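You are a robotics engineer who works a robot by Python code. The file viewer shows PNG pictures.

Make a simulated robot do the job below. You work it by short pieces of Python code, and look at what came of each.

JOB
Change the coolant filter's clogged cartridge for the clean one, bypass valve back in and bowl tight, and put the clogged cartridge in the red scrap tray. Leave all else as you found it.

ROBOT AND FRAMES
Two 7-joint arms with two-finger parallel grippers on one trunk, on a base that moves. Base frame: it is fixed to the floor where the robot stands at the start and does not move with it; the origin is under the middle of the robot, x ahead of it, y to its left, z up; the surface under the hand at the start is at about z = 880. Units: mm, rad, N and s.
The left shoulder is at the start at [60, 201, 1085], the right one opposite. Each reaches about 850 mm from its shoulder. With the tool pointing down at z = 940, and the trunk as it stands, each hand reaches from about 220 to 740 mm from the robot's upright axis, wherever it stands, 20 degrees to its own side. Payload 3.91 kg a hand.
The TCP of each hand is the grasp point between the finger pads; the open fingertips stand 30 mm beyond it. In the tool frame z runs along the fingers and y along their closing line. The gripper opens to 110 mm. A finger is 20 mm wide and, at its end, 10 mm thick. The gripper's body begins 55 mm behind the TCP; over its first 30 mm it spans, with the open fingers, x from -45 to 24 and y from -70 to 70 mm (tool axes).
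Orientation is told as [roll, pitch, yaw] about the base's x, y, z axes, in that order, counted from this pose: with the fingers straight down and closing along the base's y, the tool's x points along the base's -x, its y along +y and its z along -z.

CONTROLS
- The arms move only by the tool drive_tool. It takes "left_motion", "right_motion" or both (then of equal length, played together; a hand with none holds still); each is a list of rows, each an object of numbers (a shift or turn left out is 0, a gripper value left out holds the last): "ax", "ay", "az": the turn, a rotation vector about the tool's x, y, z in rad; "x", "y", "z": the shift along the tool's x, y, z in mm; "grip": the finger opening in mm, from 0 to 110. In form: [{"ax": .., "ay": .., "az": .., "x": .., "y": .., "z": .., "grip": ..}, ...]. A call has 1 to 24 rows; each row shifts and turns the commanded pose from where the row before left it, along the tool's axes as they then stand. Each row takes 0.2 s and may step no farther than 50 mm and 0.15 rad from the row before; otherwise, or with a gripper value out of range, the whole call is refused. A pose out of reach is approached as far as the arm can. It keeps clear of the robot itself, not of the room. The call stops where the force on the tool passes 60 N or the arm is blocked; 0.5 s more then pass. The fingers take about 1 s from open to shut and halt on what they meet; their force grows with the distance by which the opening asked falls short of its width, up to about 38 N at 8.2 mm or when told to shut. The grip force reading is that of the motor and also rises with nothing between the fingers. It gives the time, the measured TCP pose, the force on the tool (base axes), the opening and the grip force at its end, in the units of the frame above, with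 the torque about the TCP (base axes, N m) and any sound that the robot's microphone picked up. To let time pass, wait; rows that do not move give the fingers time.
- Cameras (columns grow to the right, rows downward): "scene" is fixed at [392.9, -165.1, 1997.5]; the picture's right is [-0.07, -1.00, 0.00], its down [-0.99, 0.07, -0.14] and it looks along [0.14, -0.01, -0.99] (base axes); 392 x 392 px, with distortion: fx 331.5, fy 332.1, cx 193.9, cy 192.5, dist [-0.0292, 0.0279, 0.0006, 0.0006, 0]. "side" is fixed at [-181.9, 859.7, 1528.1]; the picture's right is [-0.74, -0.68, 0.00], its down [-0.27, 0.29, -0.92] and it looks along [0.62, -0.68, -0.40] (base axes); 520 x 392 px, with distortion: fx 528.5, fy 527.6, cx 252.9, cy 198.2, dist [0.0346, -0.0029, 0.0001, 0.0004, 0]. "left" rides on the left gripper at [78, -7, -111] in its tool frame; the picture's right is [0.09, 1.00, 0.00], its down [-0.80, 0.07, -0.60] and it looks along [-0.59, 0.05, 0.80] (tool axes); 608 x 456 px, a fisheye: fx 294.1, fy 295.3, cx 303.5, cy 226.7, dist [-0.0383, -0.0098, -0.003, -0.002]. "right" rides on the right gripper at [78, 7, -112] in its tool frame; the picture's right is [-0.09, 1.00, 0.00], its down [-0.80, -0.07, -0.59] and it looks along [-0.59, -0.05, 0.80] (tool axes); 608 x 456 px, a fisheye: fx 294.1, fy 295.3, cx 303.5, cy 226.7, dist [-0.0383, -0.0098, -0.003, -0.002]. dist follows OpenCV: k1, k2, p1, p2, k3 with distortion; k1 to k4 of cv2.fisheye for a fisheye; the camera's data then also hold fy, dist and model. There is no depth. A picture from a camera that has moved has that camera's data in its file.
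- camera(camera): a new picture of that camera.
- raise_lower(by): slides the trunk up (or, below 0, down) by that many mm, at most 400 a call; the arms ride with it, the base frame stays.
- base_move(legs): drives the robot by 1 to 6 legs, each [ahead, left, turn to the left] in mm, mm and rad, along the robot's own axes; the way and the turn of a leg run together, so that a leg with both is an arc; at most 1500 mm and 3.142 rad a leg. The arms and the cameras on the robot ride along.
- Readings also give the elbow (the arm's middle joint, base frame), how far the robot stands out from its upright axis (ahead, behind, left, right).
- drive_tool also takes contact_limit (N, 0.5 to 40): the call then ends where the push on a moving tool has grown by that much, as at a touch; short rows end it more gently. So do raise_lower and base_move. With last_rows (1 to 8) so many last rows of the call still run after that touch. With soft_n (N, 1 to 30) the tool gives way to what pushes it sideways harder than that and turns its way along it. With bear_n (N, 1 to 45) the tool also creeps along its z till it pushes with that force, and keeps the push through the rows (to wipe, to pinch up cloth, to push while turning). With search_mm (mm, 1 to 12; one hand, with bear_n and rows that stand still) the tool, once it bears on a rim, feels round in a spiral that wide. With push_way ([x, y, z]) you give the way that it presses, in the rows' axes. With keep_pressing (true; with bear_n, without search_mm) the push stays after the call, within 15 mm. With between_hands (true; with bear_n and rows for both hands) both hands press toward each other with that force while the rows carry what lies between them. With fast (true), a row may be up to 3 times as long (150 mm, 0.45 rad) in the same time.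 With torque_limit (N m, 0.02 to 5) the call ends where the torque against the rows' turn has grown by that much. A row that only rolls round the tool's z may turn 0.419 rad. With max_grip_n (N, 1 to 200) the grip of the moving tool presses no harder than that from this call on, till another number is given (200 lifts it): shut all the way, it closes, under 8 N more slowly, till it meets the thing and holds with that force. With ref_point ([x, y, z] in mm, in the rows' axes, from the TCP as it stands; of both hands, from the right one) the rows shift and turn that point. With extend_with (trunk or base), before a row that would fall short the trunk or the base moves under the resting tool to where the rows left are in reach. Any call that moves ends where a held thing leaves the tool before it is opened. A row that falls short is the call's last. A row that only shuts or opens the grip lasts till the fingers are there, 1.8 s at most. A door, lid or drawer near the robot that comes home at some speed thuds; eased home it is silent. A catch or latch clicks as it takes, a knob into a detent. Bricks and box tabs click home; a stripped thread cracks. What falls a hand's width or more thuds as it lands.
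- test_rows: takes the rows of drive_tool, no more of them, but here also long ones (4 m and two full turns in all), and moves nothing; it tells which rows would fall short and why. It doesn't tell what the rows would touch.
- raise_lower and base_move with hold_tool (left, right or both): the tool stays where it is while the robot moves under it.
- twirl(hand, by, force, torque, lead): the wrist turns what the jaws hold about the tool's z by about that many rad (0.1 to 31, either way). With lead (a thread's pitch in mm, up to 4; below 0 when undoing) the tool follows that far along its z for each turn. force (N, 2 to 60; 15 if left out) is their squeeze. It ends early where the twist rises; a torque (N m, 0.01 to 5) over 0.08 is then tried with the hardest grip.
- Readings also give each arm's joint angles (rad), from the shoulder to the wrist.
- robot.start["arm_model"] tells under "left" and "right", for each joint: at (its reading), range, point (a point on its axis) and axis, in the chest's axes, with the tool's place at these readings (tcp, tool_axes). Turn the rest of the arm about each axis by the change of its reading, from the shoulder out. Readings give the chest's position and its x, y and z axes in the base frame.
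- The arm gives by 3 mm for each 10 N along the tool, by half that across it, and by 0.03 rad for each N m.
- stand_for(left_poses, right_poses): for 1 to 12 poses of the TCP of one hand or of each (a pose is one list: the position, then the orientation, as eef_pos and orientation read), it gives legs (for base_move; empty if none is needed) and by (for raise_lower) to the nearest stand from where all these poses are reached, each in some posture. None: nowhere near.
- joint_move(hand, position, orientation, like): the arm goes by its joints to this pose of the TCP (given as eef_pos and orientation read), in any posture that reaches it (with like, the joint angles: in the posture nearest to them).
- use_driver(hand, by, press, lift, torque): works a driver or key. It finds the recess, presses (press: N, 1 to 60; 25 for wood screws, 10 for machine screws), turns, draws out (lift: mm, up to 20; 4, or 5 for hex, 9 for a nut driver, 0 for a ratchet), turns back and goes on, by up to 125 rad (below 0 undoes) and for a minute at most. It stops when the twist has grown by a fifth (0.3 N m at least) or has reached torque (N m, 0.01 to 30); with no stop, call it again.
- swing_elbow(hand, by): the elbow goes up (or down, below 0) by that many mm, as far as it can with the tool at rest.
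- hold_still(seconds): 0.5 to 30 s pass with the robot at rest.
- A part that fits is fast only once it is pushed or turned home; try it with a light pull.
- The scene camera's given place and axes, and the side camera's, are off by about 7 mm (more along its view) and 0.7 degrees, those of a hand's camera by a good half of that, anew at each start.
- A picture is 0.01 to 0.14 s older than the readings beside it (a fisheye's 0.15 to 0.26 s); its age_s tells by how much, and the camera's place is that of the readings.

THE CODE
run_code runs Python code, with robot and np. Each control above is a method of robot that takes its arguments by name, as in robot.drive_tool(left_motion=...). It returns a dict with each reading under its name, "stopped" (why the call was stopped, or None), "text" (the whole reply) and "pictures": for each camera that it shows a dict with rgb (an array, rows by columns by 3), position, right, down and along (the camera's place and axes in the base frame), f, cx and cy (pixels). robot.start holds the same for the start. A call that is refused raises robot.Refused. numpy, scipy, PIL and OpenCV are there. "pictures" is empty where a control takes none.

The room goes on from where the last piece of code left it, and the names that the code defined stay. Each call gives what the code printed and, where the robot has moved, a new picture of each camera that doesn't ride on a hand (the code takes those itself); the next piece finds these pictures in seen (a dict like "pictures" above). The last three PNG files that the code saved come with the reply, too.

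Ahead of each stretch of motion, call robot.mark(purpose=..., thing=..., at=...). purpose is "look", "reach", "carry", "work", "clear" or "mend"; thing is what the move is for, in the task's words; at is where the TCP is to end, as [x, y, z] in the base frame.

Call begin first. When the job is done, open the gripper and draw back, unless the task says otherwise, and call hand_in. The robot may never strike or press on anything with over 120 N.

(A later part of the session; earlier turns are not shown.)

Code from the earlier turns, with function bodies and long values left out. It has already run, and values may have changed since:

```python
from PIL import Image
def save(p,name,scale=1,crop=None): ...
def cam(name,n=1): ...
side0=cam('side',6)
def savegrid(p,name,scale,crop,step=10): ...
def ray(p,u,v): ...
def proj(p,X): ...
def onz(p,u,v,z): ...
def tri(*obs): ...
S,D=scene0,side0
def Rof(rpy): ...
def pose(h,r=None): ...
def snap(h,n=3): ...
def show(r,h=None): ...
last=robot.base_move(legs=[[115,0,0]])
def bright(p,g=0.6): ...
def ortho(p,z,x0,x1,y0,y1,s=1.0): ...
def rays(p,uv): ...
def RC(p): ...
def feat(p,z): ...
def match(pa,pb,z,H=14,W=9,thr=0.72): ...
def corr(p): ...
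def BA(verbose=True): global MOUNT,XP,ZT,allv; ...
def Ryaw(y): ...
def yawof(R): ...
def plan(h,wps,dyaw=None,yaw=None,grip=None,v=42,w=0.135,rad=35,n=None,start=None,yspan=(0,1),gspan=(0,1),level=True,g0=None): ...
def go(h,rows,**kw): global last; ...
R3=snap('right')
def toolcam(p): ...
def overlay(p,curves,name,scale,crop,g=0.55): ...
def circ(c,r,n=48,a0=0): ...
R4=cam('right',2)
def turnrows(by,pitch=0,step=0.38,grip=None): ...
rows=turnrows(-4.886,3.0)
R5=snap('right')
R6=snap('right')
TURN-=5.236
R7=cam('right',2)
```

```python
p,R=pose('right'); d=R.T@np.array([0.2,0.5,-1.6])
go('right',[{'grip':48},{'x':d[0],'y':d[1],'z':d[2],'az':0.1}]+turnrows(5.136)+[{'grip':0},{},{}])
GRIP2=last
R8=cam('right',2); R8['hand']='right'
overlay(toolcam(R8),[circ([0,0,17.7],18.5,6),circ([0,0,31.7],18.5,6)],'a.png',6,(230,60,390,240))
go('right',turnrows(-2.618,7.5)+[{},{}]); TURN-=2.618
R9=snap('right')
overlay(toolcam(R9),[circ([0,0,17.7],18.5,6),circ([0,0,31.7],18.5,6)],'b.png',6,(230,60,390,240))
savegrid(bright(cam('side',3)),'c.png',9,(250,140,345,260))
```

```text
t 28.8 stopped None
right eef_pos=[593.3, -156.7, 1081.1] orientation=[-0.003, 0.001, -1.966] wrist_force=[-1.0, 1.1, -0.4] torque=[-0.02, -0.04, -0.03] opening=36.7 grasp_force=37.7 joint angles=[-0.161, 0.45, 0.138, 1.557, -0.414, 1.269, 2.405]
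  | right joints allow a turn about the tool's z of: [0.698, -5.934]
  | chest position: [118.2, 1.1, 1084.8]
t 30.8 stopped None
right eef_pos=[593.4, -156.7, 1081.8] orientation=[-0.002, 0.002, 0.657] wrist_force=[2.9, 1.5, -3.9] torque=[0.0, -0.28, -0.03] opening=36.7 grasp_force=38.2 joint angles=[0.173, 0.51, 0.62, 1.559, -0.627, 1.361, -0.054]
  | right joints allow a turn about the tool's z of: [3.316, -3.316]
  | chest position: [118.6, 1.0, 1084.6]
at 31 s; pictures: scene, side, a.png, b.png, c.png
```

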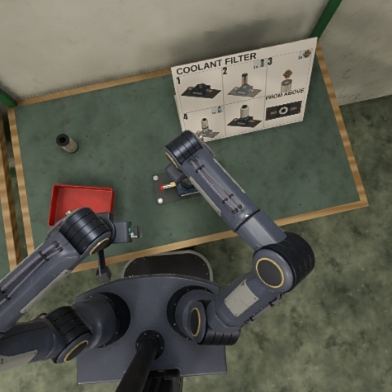

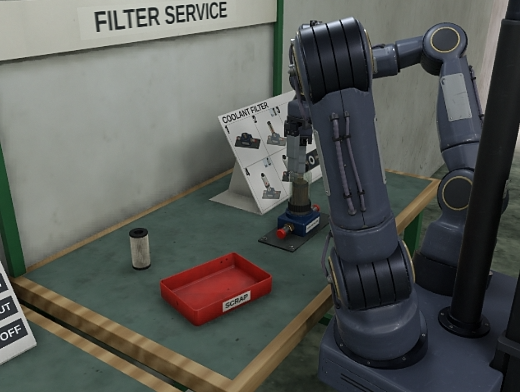

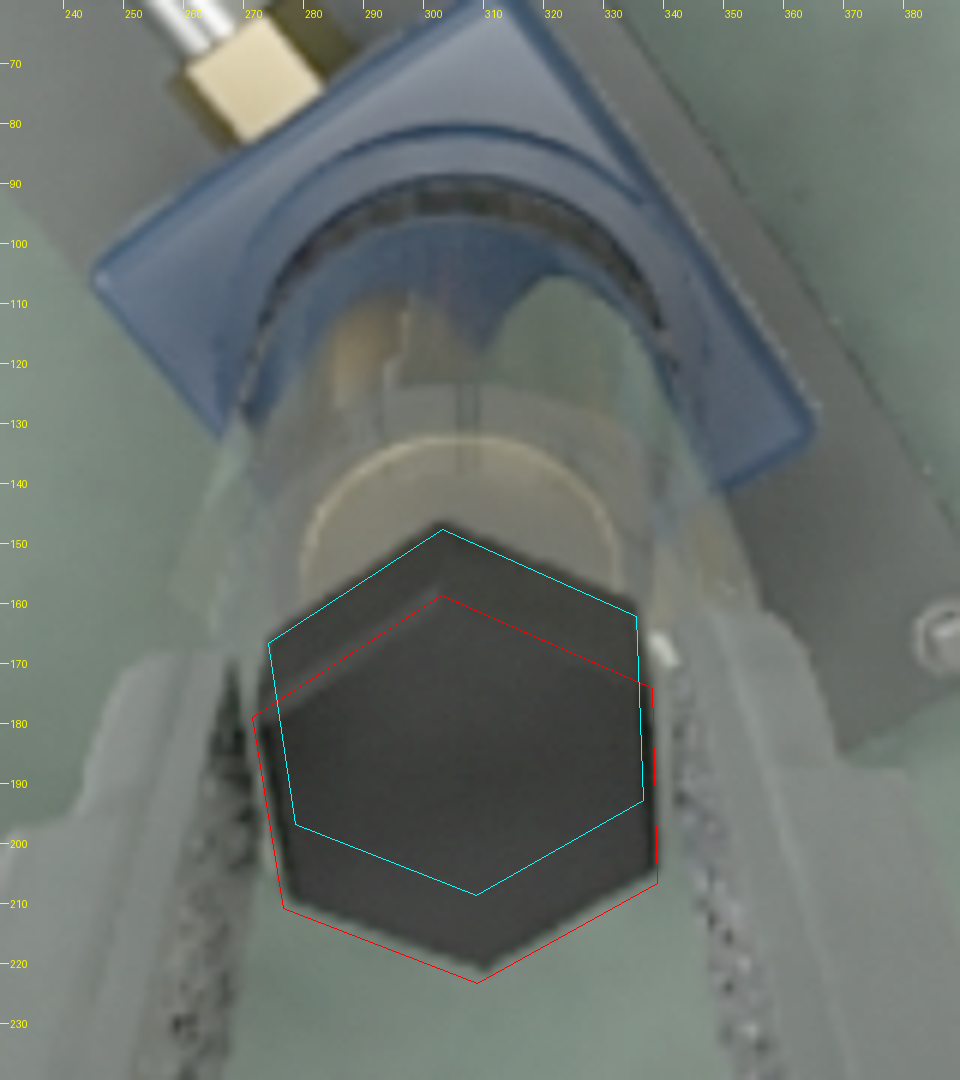

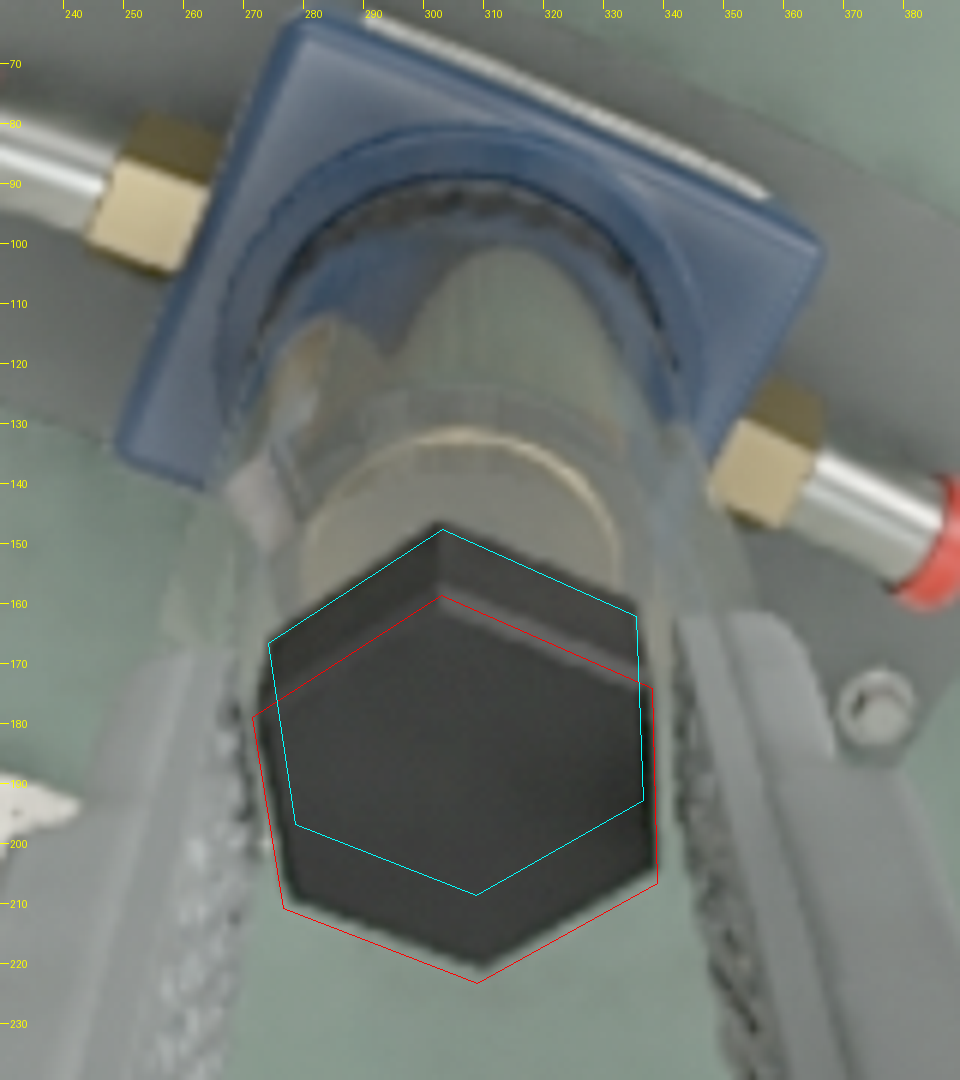

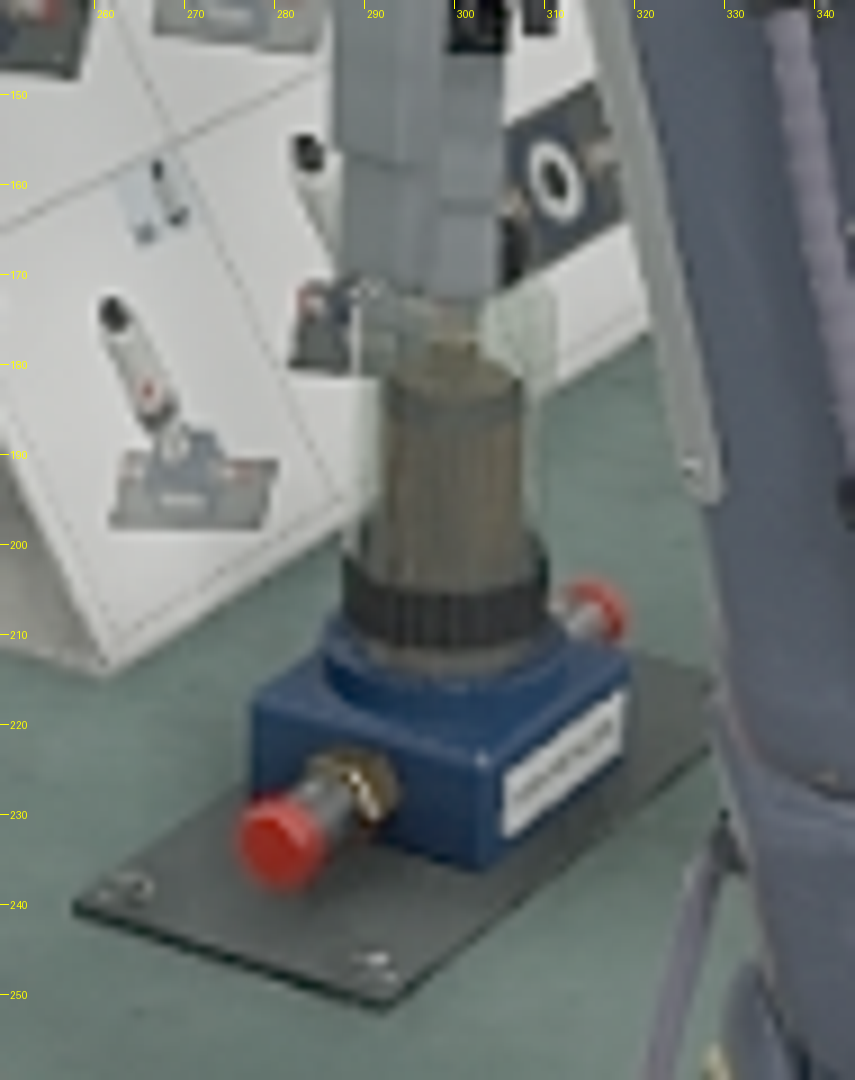

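```python
go('right',turnrows(-2.8,4.0)+[{},{}]); TURN-=2.8
R10=cam('right',2); R10['hand']='right'
overlay(toolcam(R10),[circ([0,0,17.7],18.5,6),circ([0,0,31.7],18.5,6)],'b.png',6,(230,60,390,240))
savegrid(bright(cam('side',3)),'c.png',9,(250,140,345,260))
```

```text
t 33.1 stopped None
right eef_pos=[595.1, -157.0, 1081.6] orientation=[-0.001, -0.001, -2.826] wrist_force=[-0.5, 2.2, -6.9] torque=[0.03, -0.04, -0.06] opening=36.7 grasp_force=38.2 joint angles=[0.457, 0.707, 1.136, 1.553, -0.906, 1.555, -2.655]
  | right joints allow a turn about the tool's z of: [6.109, -0.524]
  | chest position: [118.6, 0.9, 1085.0]
at 33 s; pictures: scene, side, b.png, c.png
```

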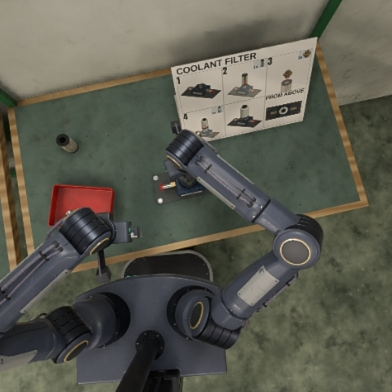

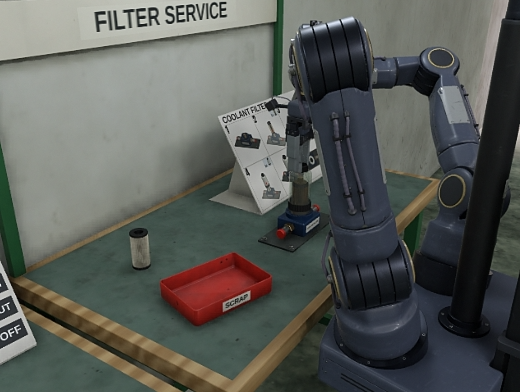

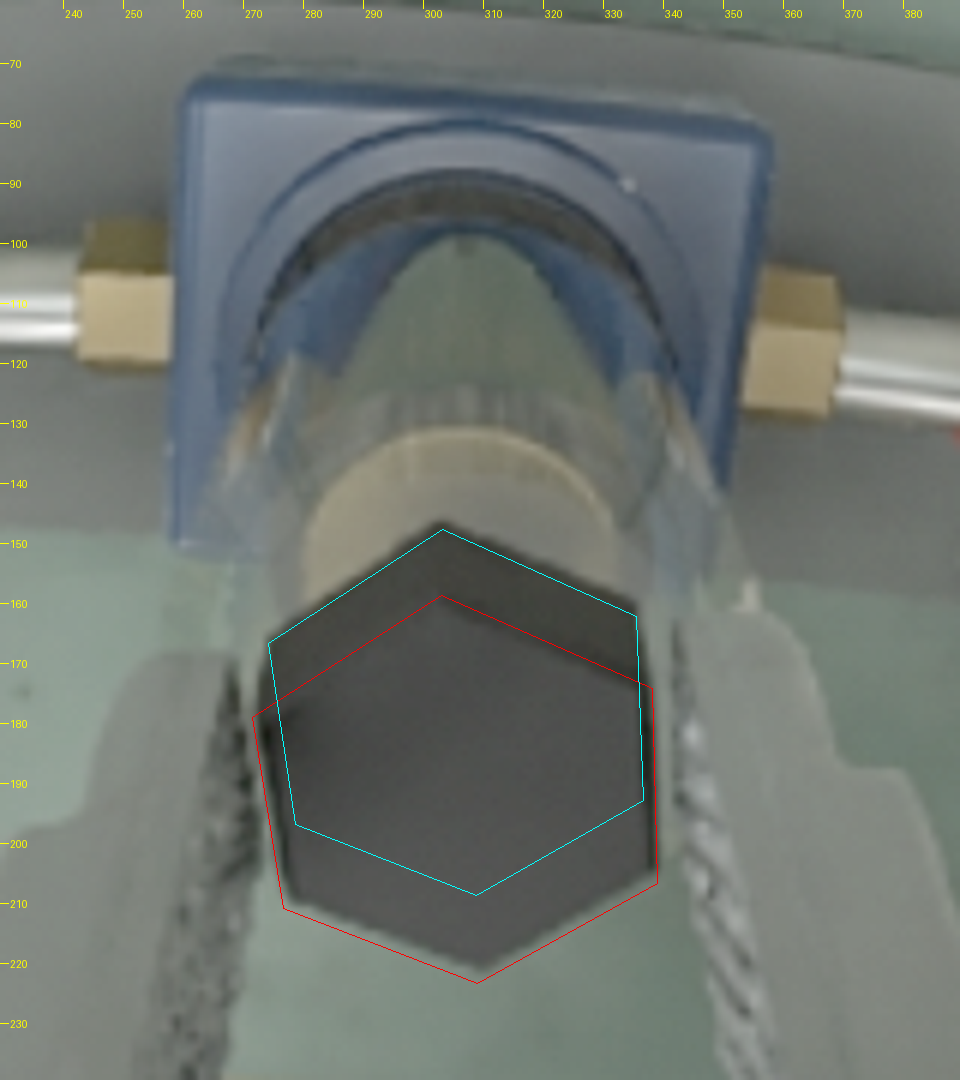

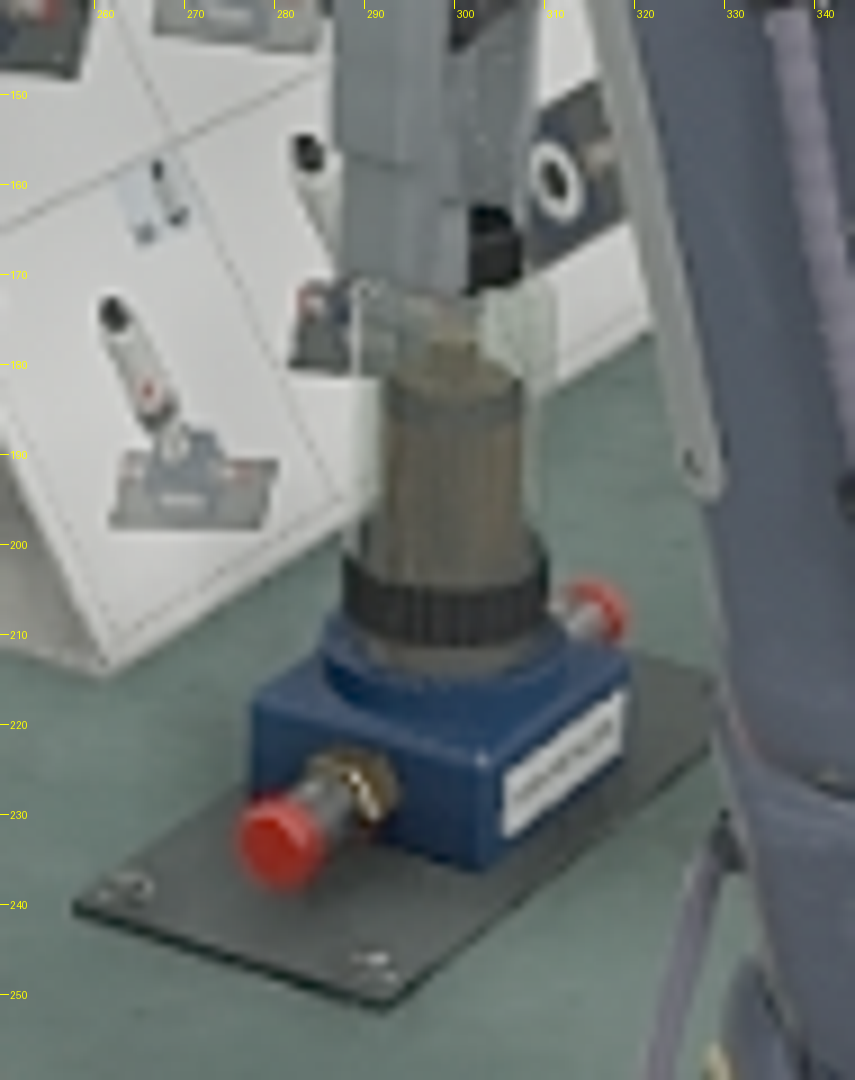

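```python
rows=turnrows(5.236,2.6*1.2)
go('right',[{'grip':48}]+rows+[{'grip':0},{},{}])
GRIP3=last
R11=cam('right',2); R11['hand']='right'
overlay(toolcam(R11),[circ([0,0,17.7],18.5,6),circ([0,0,31.7],18.5,6)],'a.png',6,(230,60,390,240))
go('right',turnrows(-3.2,6.3)+[{},{}]); TURN-=3.2
R12=snap('right')
overlay(toolcam(R12),[circ([0,0,17.7],18.5,6),circ([0,0,31.7],18.5,6)],'b.png',6,(230,60,390,240))
savegrid(bright(cam('side',3)),'c.png',9,(250,140,345,260))
```

```text
t 39.3 stopped None
right eef_pos=[593.3, -156.2, 1082.0] orientation=[-0.007, -0.002, -1.781] wrist_force=[-0.1, 0.7, 2.4] torque=[-0.04, -0.02, -0.06] opening=36.7 grasp_force=37.5 joint angles=[-0.15, 0.454, 0.154, 1.55, -0.419, 1.279, 2.224]
  | right joints allow a turn about the tool's z of: [0.873, -5.76]
  | chest position: [117.5, -0.0, 1087.0]
t 41.9 stopped None
right eef_pos=[593.2, -156.5, 1082.8] orientation=[-0.006, 0.004, 1.425] wrist_force=[-0.7, 4.6, -7.4] torque=[-0.05, -0.39, -0.09] opening=36.7 grasp_force=38.2 joint angles=[0.244, 0.534, 0.731, 1.56, -0.682, 1.388, -0.778]
  | right joints allow a turn about the tool's z of: [4.014, -2.443]
  | chest position: [117.9, 0.2, 1086.8]
at 42 s; pictures: scene, side, a.png, b.png, c.png
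```

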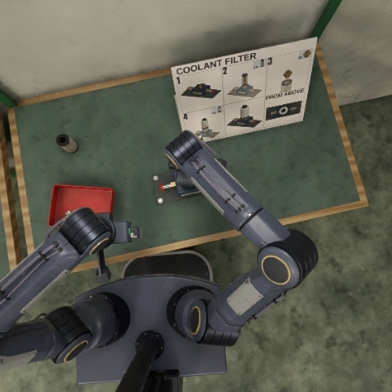

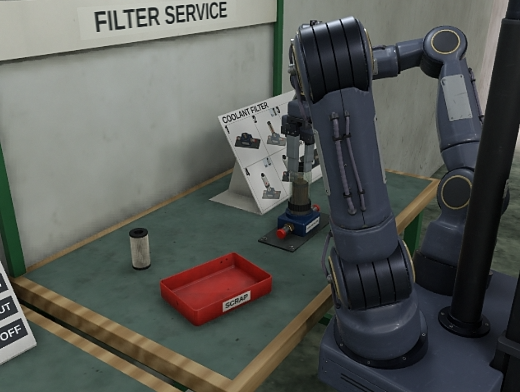

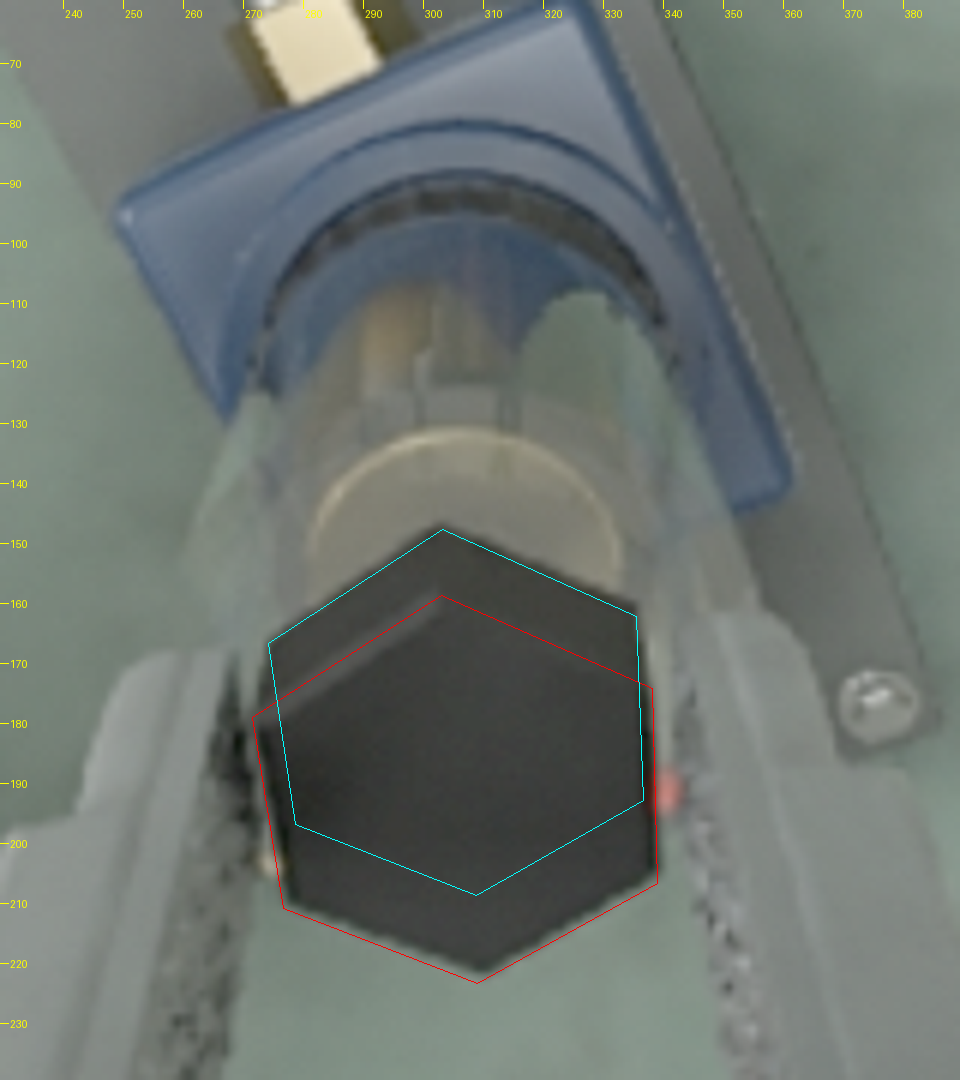

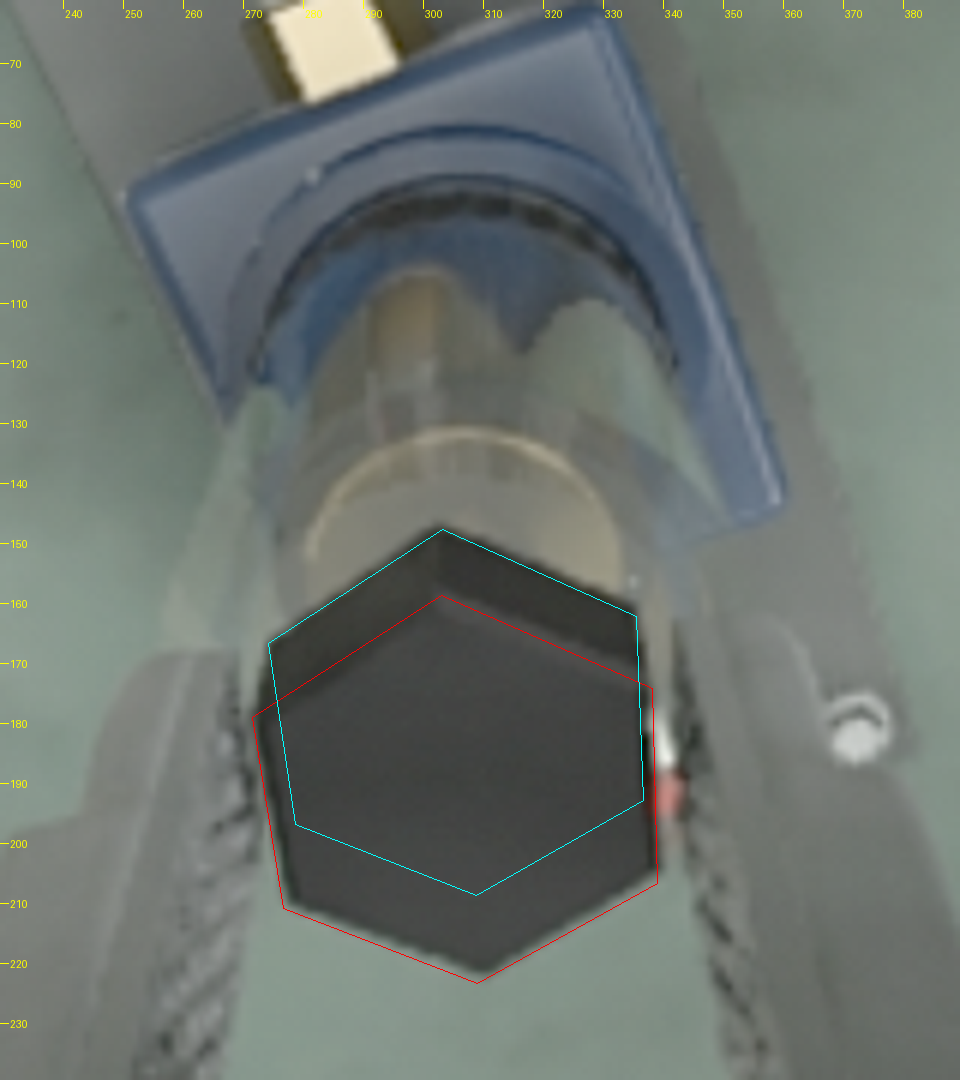

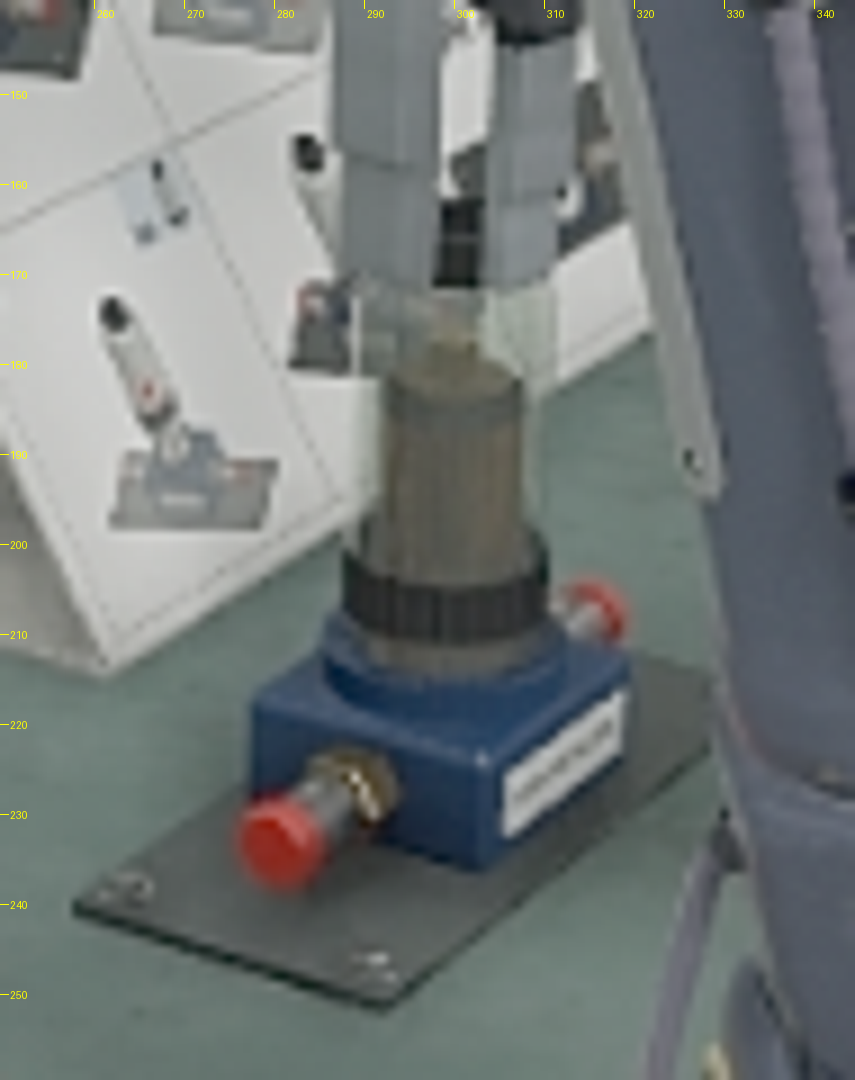

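```python
go('right',turnrows(-2.1,2.5)+[{},{}]); TURN-=2.1
R13=cam('right',2); R13['hand']='right'
sd=cam('side',4)
savegrid(bright(sd),'c.png',9,(250,140,345,260))
a=side0['rgb'][196:220,296:303].astype(float).mean((1,2)); b=sd['rgb'][196:220,296:303].astype(float).mean((1,2))
print(TURN); print(a.round());print(b.round())
```

```text
t 43.7 stopped None
right eef_pos=[592.3, -156.6, 1083.4] orientation=[-0.004, 0.0, -2.766] wrist_force=[1.6, 3.8, -8.2] torque=[0.27, -0.03, -0.06] opening=36.7 grasp_force=38.2 joint angles=[0.466, 0.712, 1.15, 1.555, -0.911, 1.56, -2.716]
  | right joints allow a turn about the tool's z of: [6.109, -0.349]
  | chest position: [119.3, -0.2, 1085.6]
-21.19
[41. 41. 40. 41. 41. 41. 41. 41. 41. 41. 40. 23. 16. 17. 17. 17. 15. 16.
 37. 36. 30. 23. 24. 23.]
[41. 41. 41. 40. 40. 40. 41. 42. 37. 19. 17. 18. 18. 17. 16. 24. 41. 41.
 40. 34. 30. 25. 26. 25.]
at 44 s; pictures: scene, side, c.png
```

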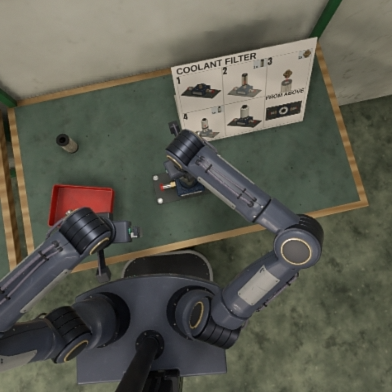

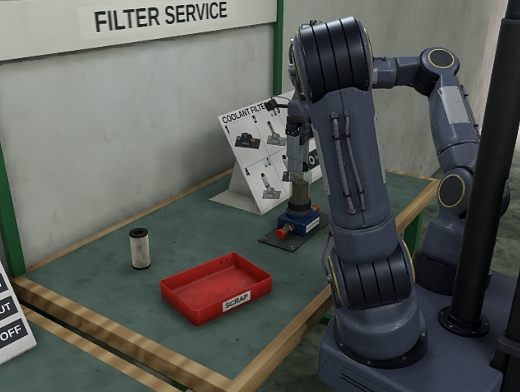

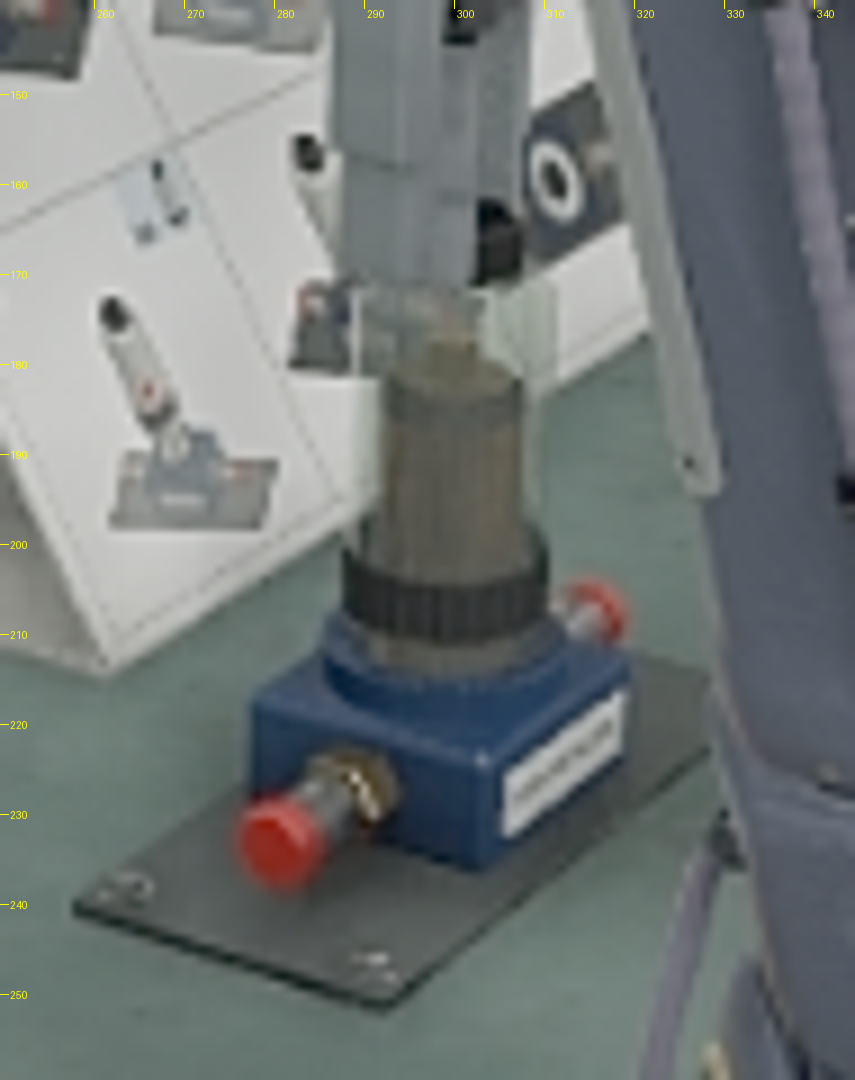

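```python
p,R=pose('right'); d=R.T@np.array([0.1,0.4,-2.4])
go('right',[{'grip':48},{'x':d[0],'y':d[1],'z':d[2],'az':0.1}]+turnrows(5.136)+[{'grip':0},{}])
GRIP4=last
R14=cam('right',2); R14['hand']='right'
overlay(toolcam(R14),[circ([0,0,17.7],18.5,6),circ([0,0,31.7],18.5,6)],'a.png',6,(230,60,390,240))
go('right',turnrows(-5.236,4.2)+[{},{}]); TURN-=5.236
R15=cam('right',2); R15['hand']='right'
overlay(toolcam(R15),[circ([0,0,17.7],18.5,6),circ([0,0,31.7],18.5,6)],'b.png',6,(230,60,390,240))
sd=cam('side',4)
savegrid(bright(sd),'c.png',9,(250,140,345,260))
print(TURN); print(sd['rgb'][196:220,296:303].astype(float).mean((1,2)).round())
```

```text
t 50.1 stopped None
right eef_pos=[593.6, -156.9, 1083.0] orientation=[-0.008, 0.001, -1.721] wrist_force=[0.4, 0.8, -0.9] torque=[-0.02, -0.01, -0.08] opening=36.7 grasp_force=37.4 joint angles=[-0.147, 0.45, 0.157, 1.546, -0.417, 1.286, 2.162]
  | right joints allow a turn about the tool's z of: [0.873, -5.585]
  | chest position: [118.9, -1.2, 1086.5]
t 53.6 stopped None
right eef_pos=[593.2, -157.2, 1086.9] orientation=[-0.002, -0.007, -2.767] wrist_force=[-0.1, 0.0, -1.7] torque=[0.03, 0.04, 0.02] opening=36.7 grasp_force=37.9 joint angles=[0.454, 0.705, 1.138, 1.541, -0.901, 1.571, -2.721]
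  | right joints allow a turn about the tool's z of: [6.109, -0.349]
  | chest position: [119.0, -1.5, 1086.1]
-26.426000000000002
[41. 40. 40. 39. 40. 40. 43. 31. 15. 17. 17. 17. 17. 16. 29. 43. 40. 41.
 42. 35. 28. 25. 26. 25.]
at 54 s; pictures: scene, side, a.png, b.png, c.png
```

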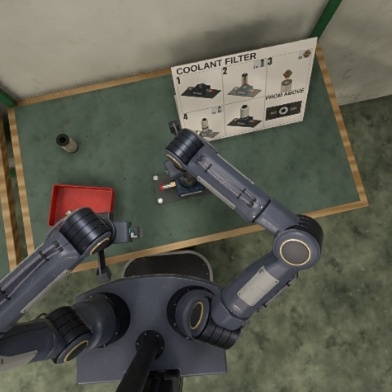

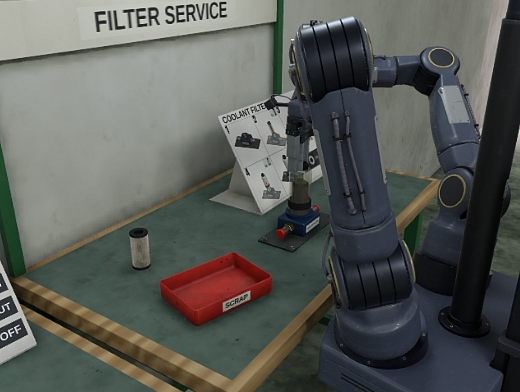

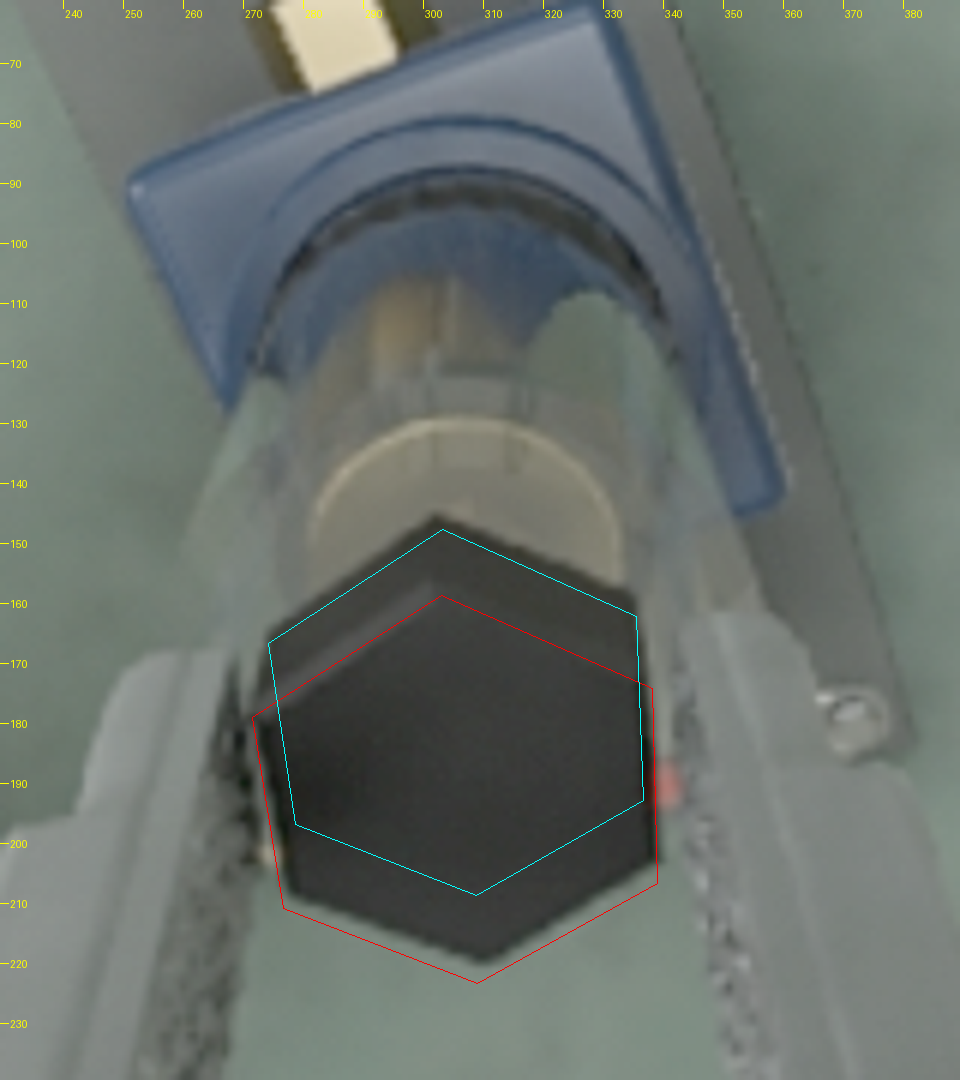

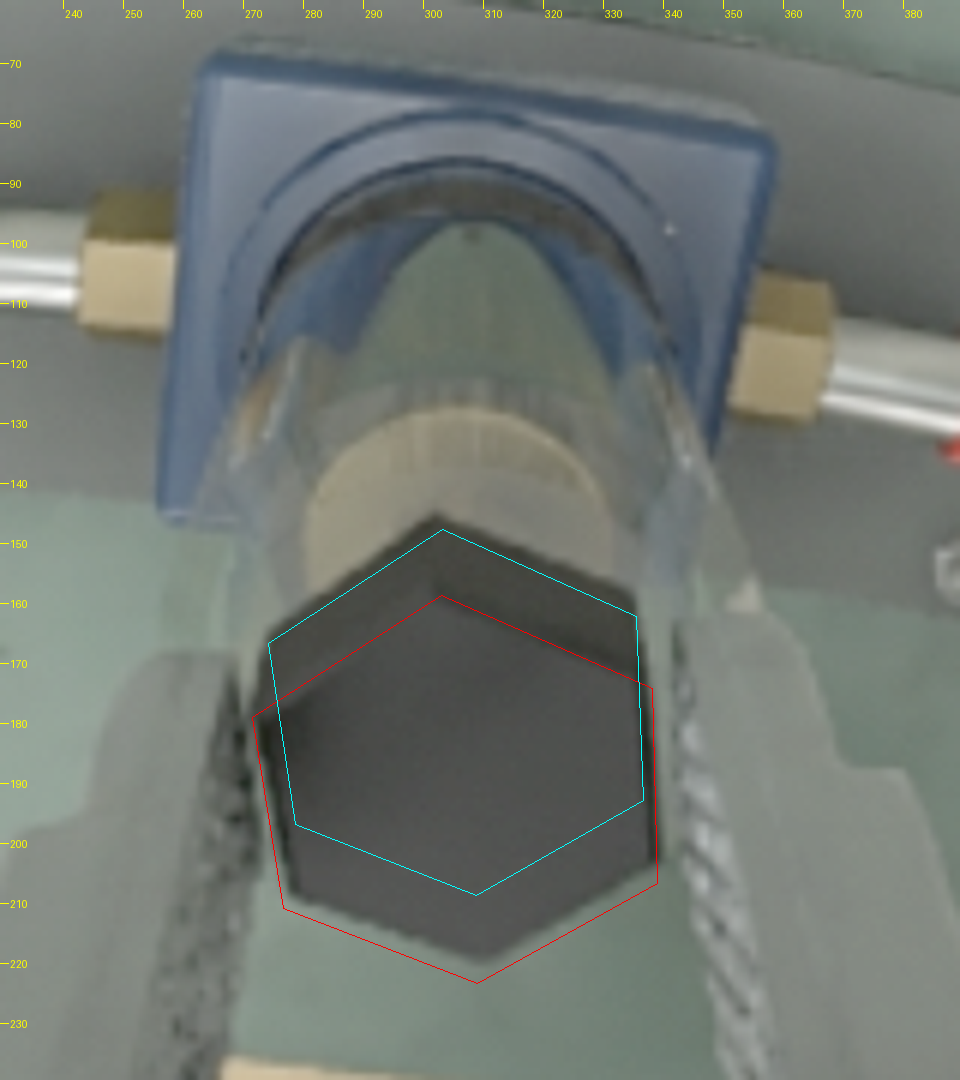

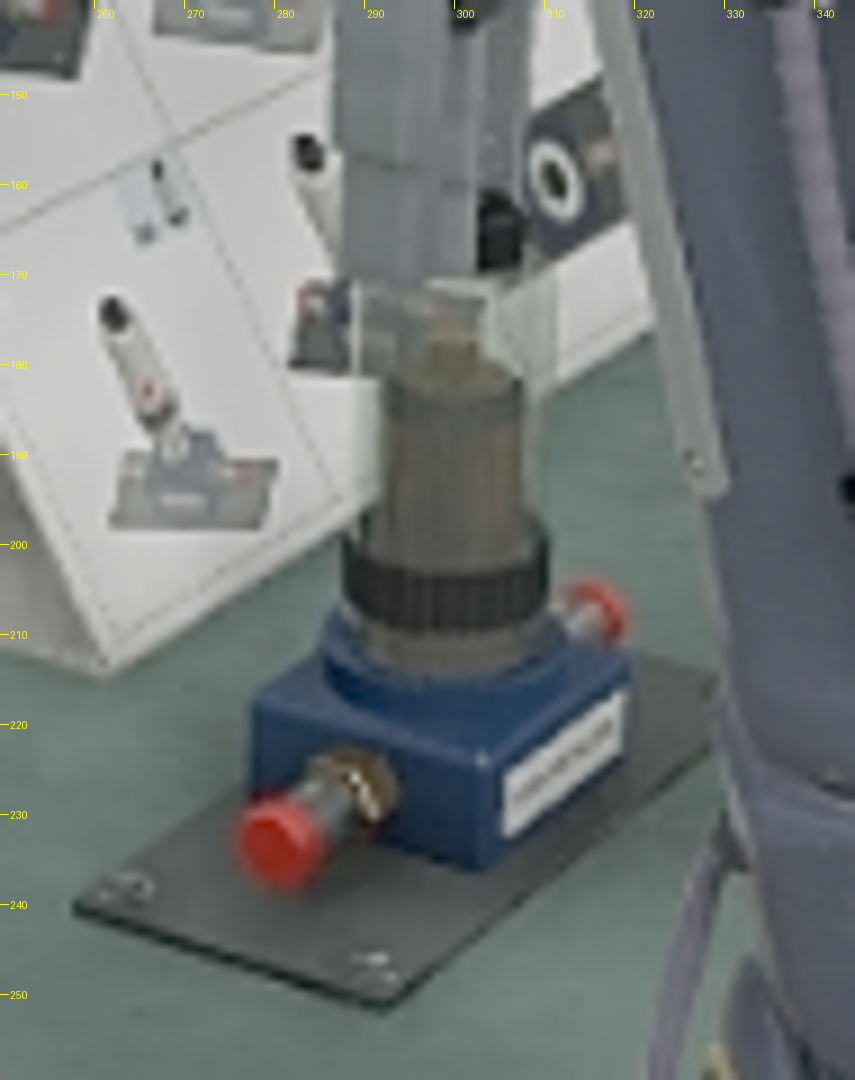

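```python
FREE=last; FREEPIC=R15
cD=corr(D); toD=(cD['position'][:2]-np.array([594.5,-157])); toD/=np.linalg.norm(toD)
def zside(v,r=0,ax=(594.5,-157)):
    zs=np.arange(860,1250,.25); xy=np.array(ax)+toD*r
    return zs[np.argmin(abs(proj(cD,np.c_[np.tile(xy,(len(zs),1)),zs])[:,1]-v))]
print('collar bottom tight',zside(213.6,30),'valve top',zside(175.2),'cart top',zside(184.3,21))
robot.mark(purpose='carry',thing='filter bowl',at=[565,-385,1021])
p,R=pose('right')
go('right',plan('right',[p+[0,0,14]],v=5,level=False),contact_limit=6)
if not last['stopped']:
    rows=plan('right',[[p[0],p[1],1222],[565,-385,1200],[565,-385,1034]],dyaw=-0.62,yspan=(0.25,0.85),rad=22,v=32)
    print(len(rows)); t=robot.test_rows(right_motion=rows)['text']; print(t)
    if t.startswith('every'):
        go('right',rows)
        R16=snap('right'); save(R16,'r.png',2)
        sd=cam('side',4); savegrid(bright(sd),'c.png',9,(250,140,375,260))
        sc=cam('scene',4); savegrid(bright(sc),'a.png',12,(145,150,232,215),5)
```

```text
collar bottom tight 936.75 valve top 1031.25 cart top 1014.75
t 54.8 stopped None
right eef_pos=[594.3, -156.5, 1102.3] orientation=[0.0, -0.007, -2.769] wrist_force=[0.5, 0.9, -1.6] torque=[-0.01, -0.01, 0.01] opening=36.7 grasp_force=38.2 joint angles=[0.44, 0.688, 1.143, 1.51, -0.885, 1.602, -2.731]
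  | right joints allow a turn about the tool's z of: [6.109, -0.349]
  | chest position: [119.1, -1.4, 1086.1]
18
every row is in reach
t 59.6 stopped None
right eef_pos=[565.0, -385.9, 1034.2] orientation=[0.004, 0.001, 2.898] wrist_force=[0.0, 0.6, -1.6] torque=[-0.02, -0.02, -0.01] opening=36.7 grasp_force=38.0 joint angles=[1.044, 0.532, 1.068, 1.595, -0.841, 1.353, -2.71]
  | right joints allow a turn about the tool's z of: [6.109, -0.349]
  | chest position: [117.1, -0.5, 1085.4]
at 60 s; pictures: scene, side, r.png, c.png, a.png
```

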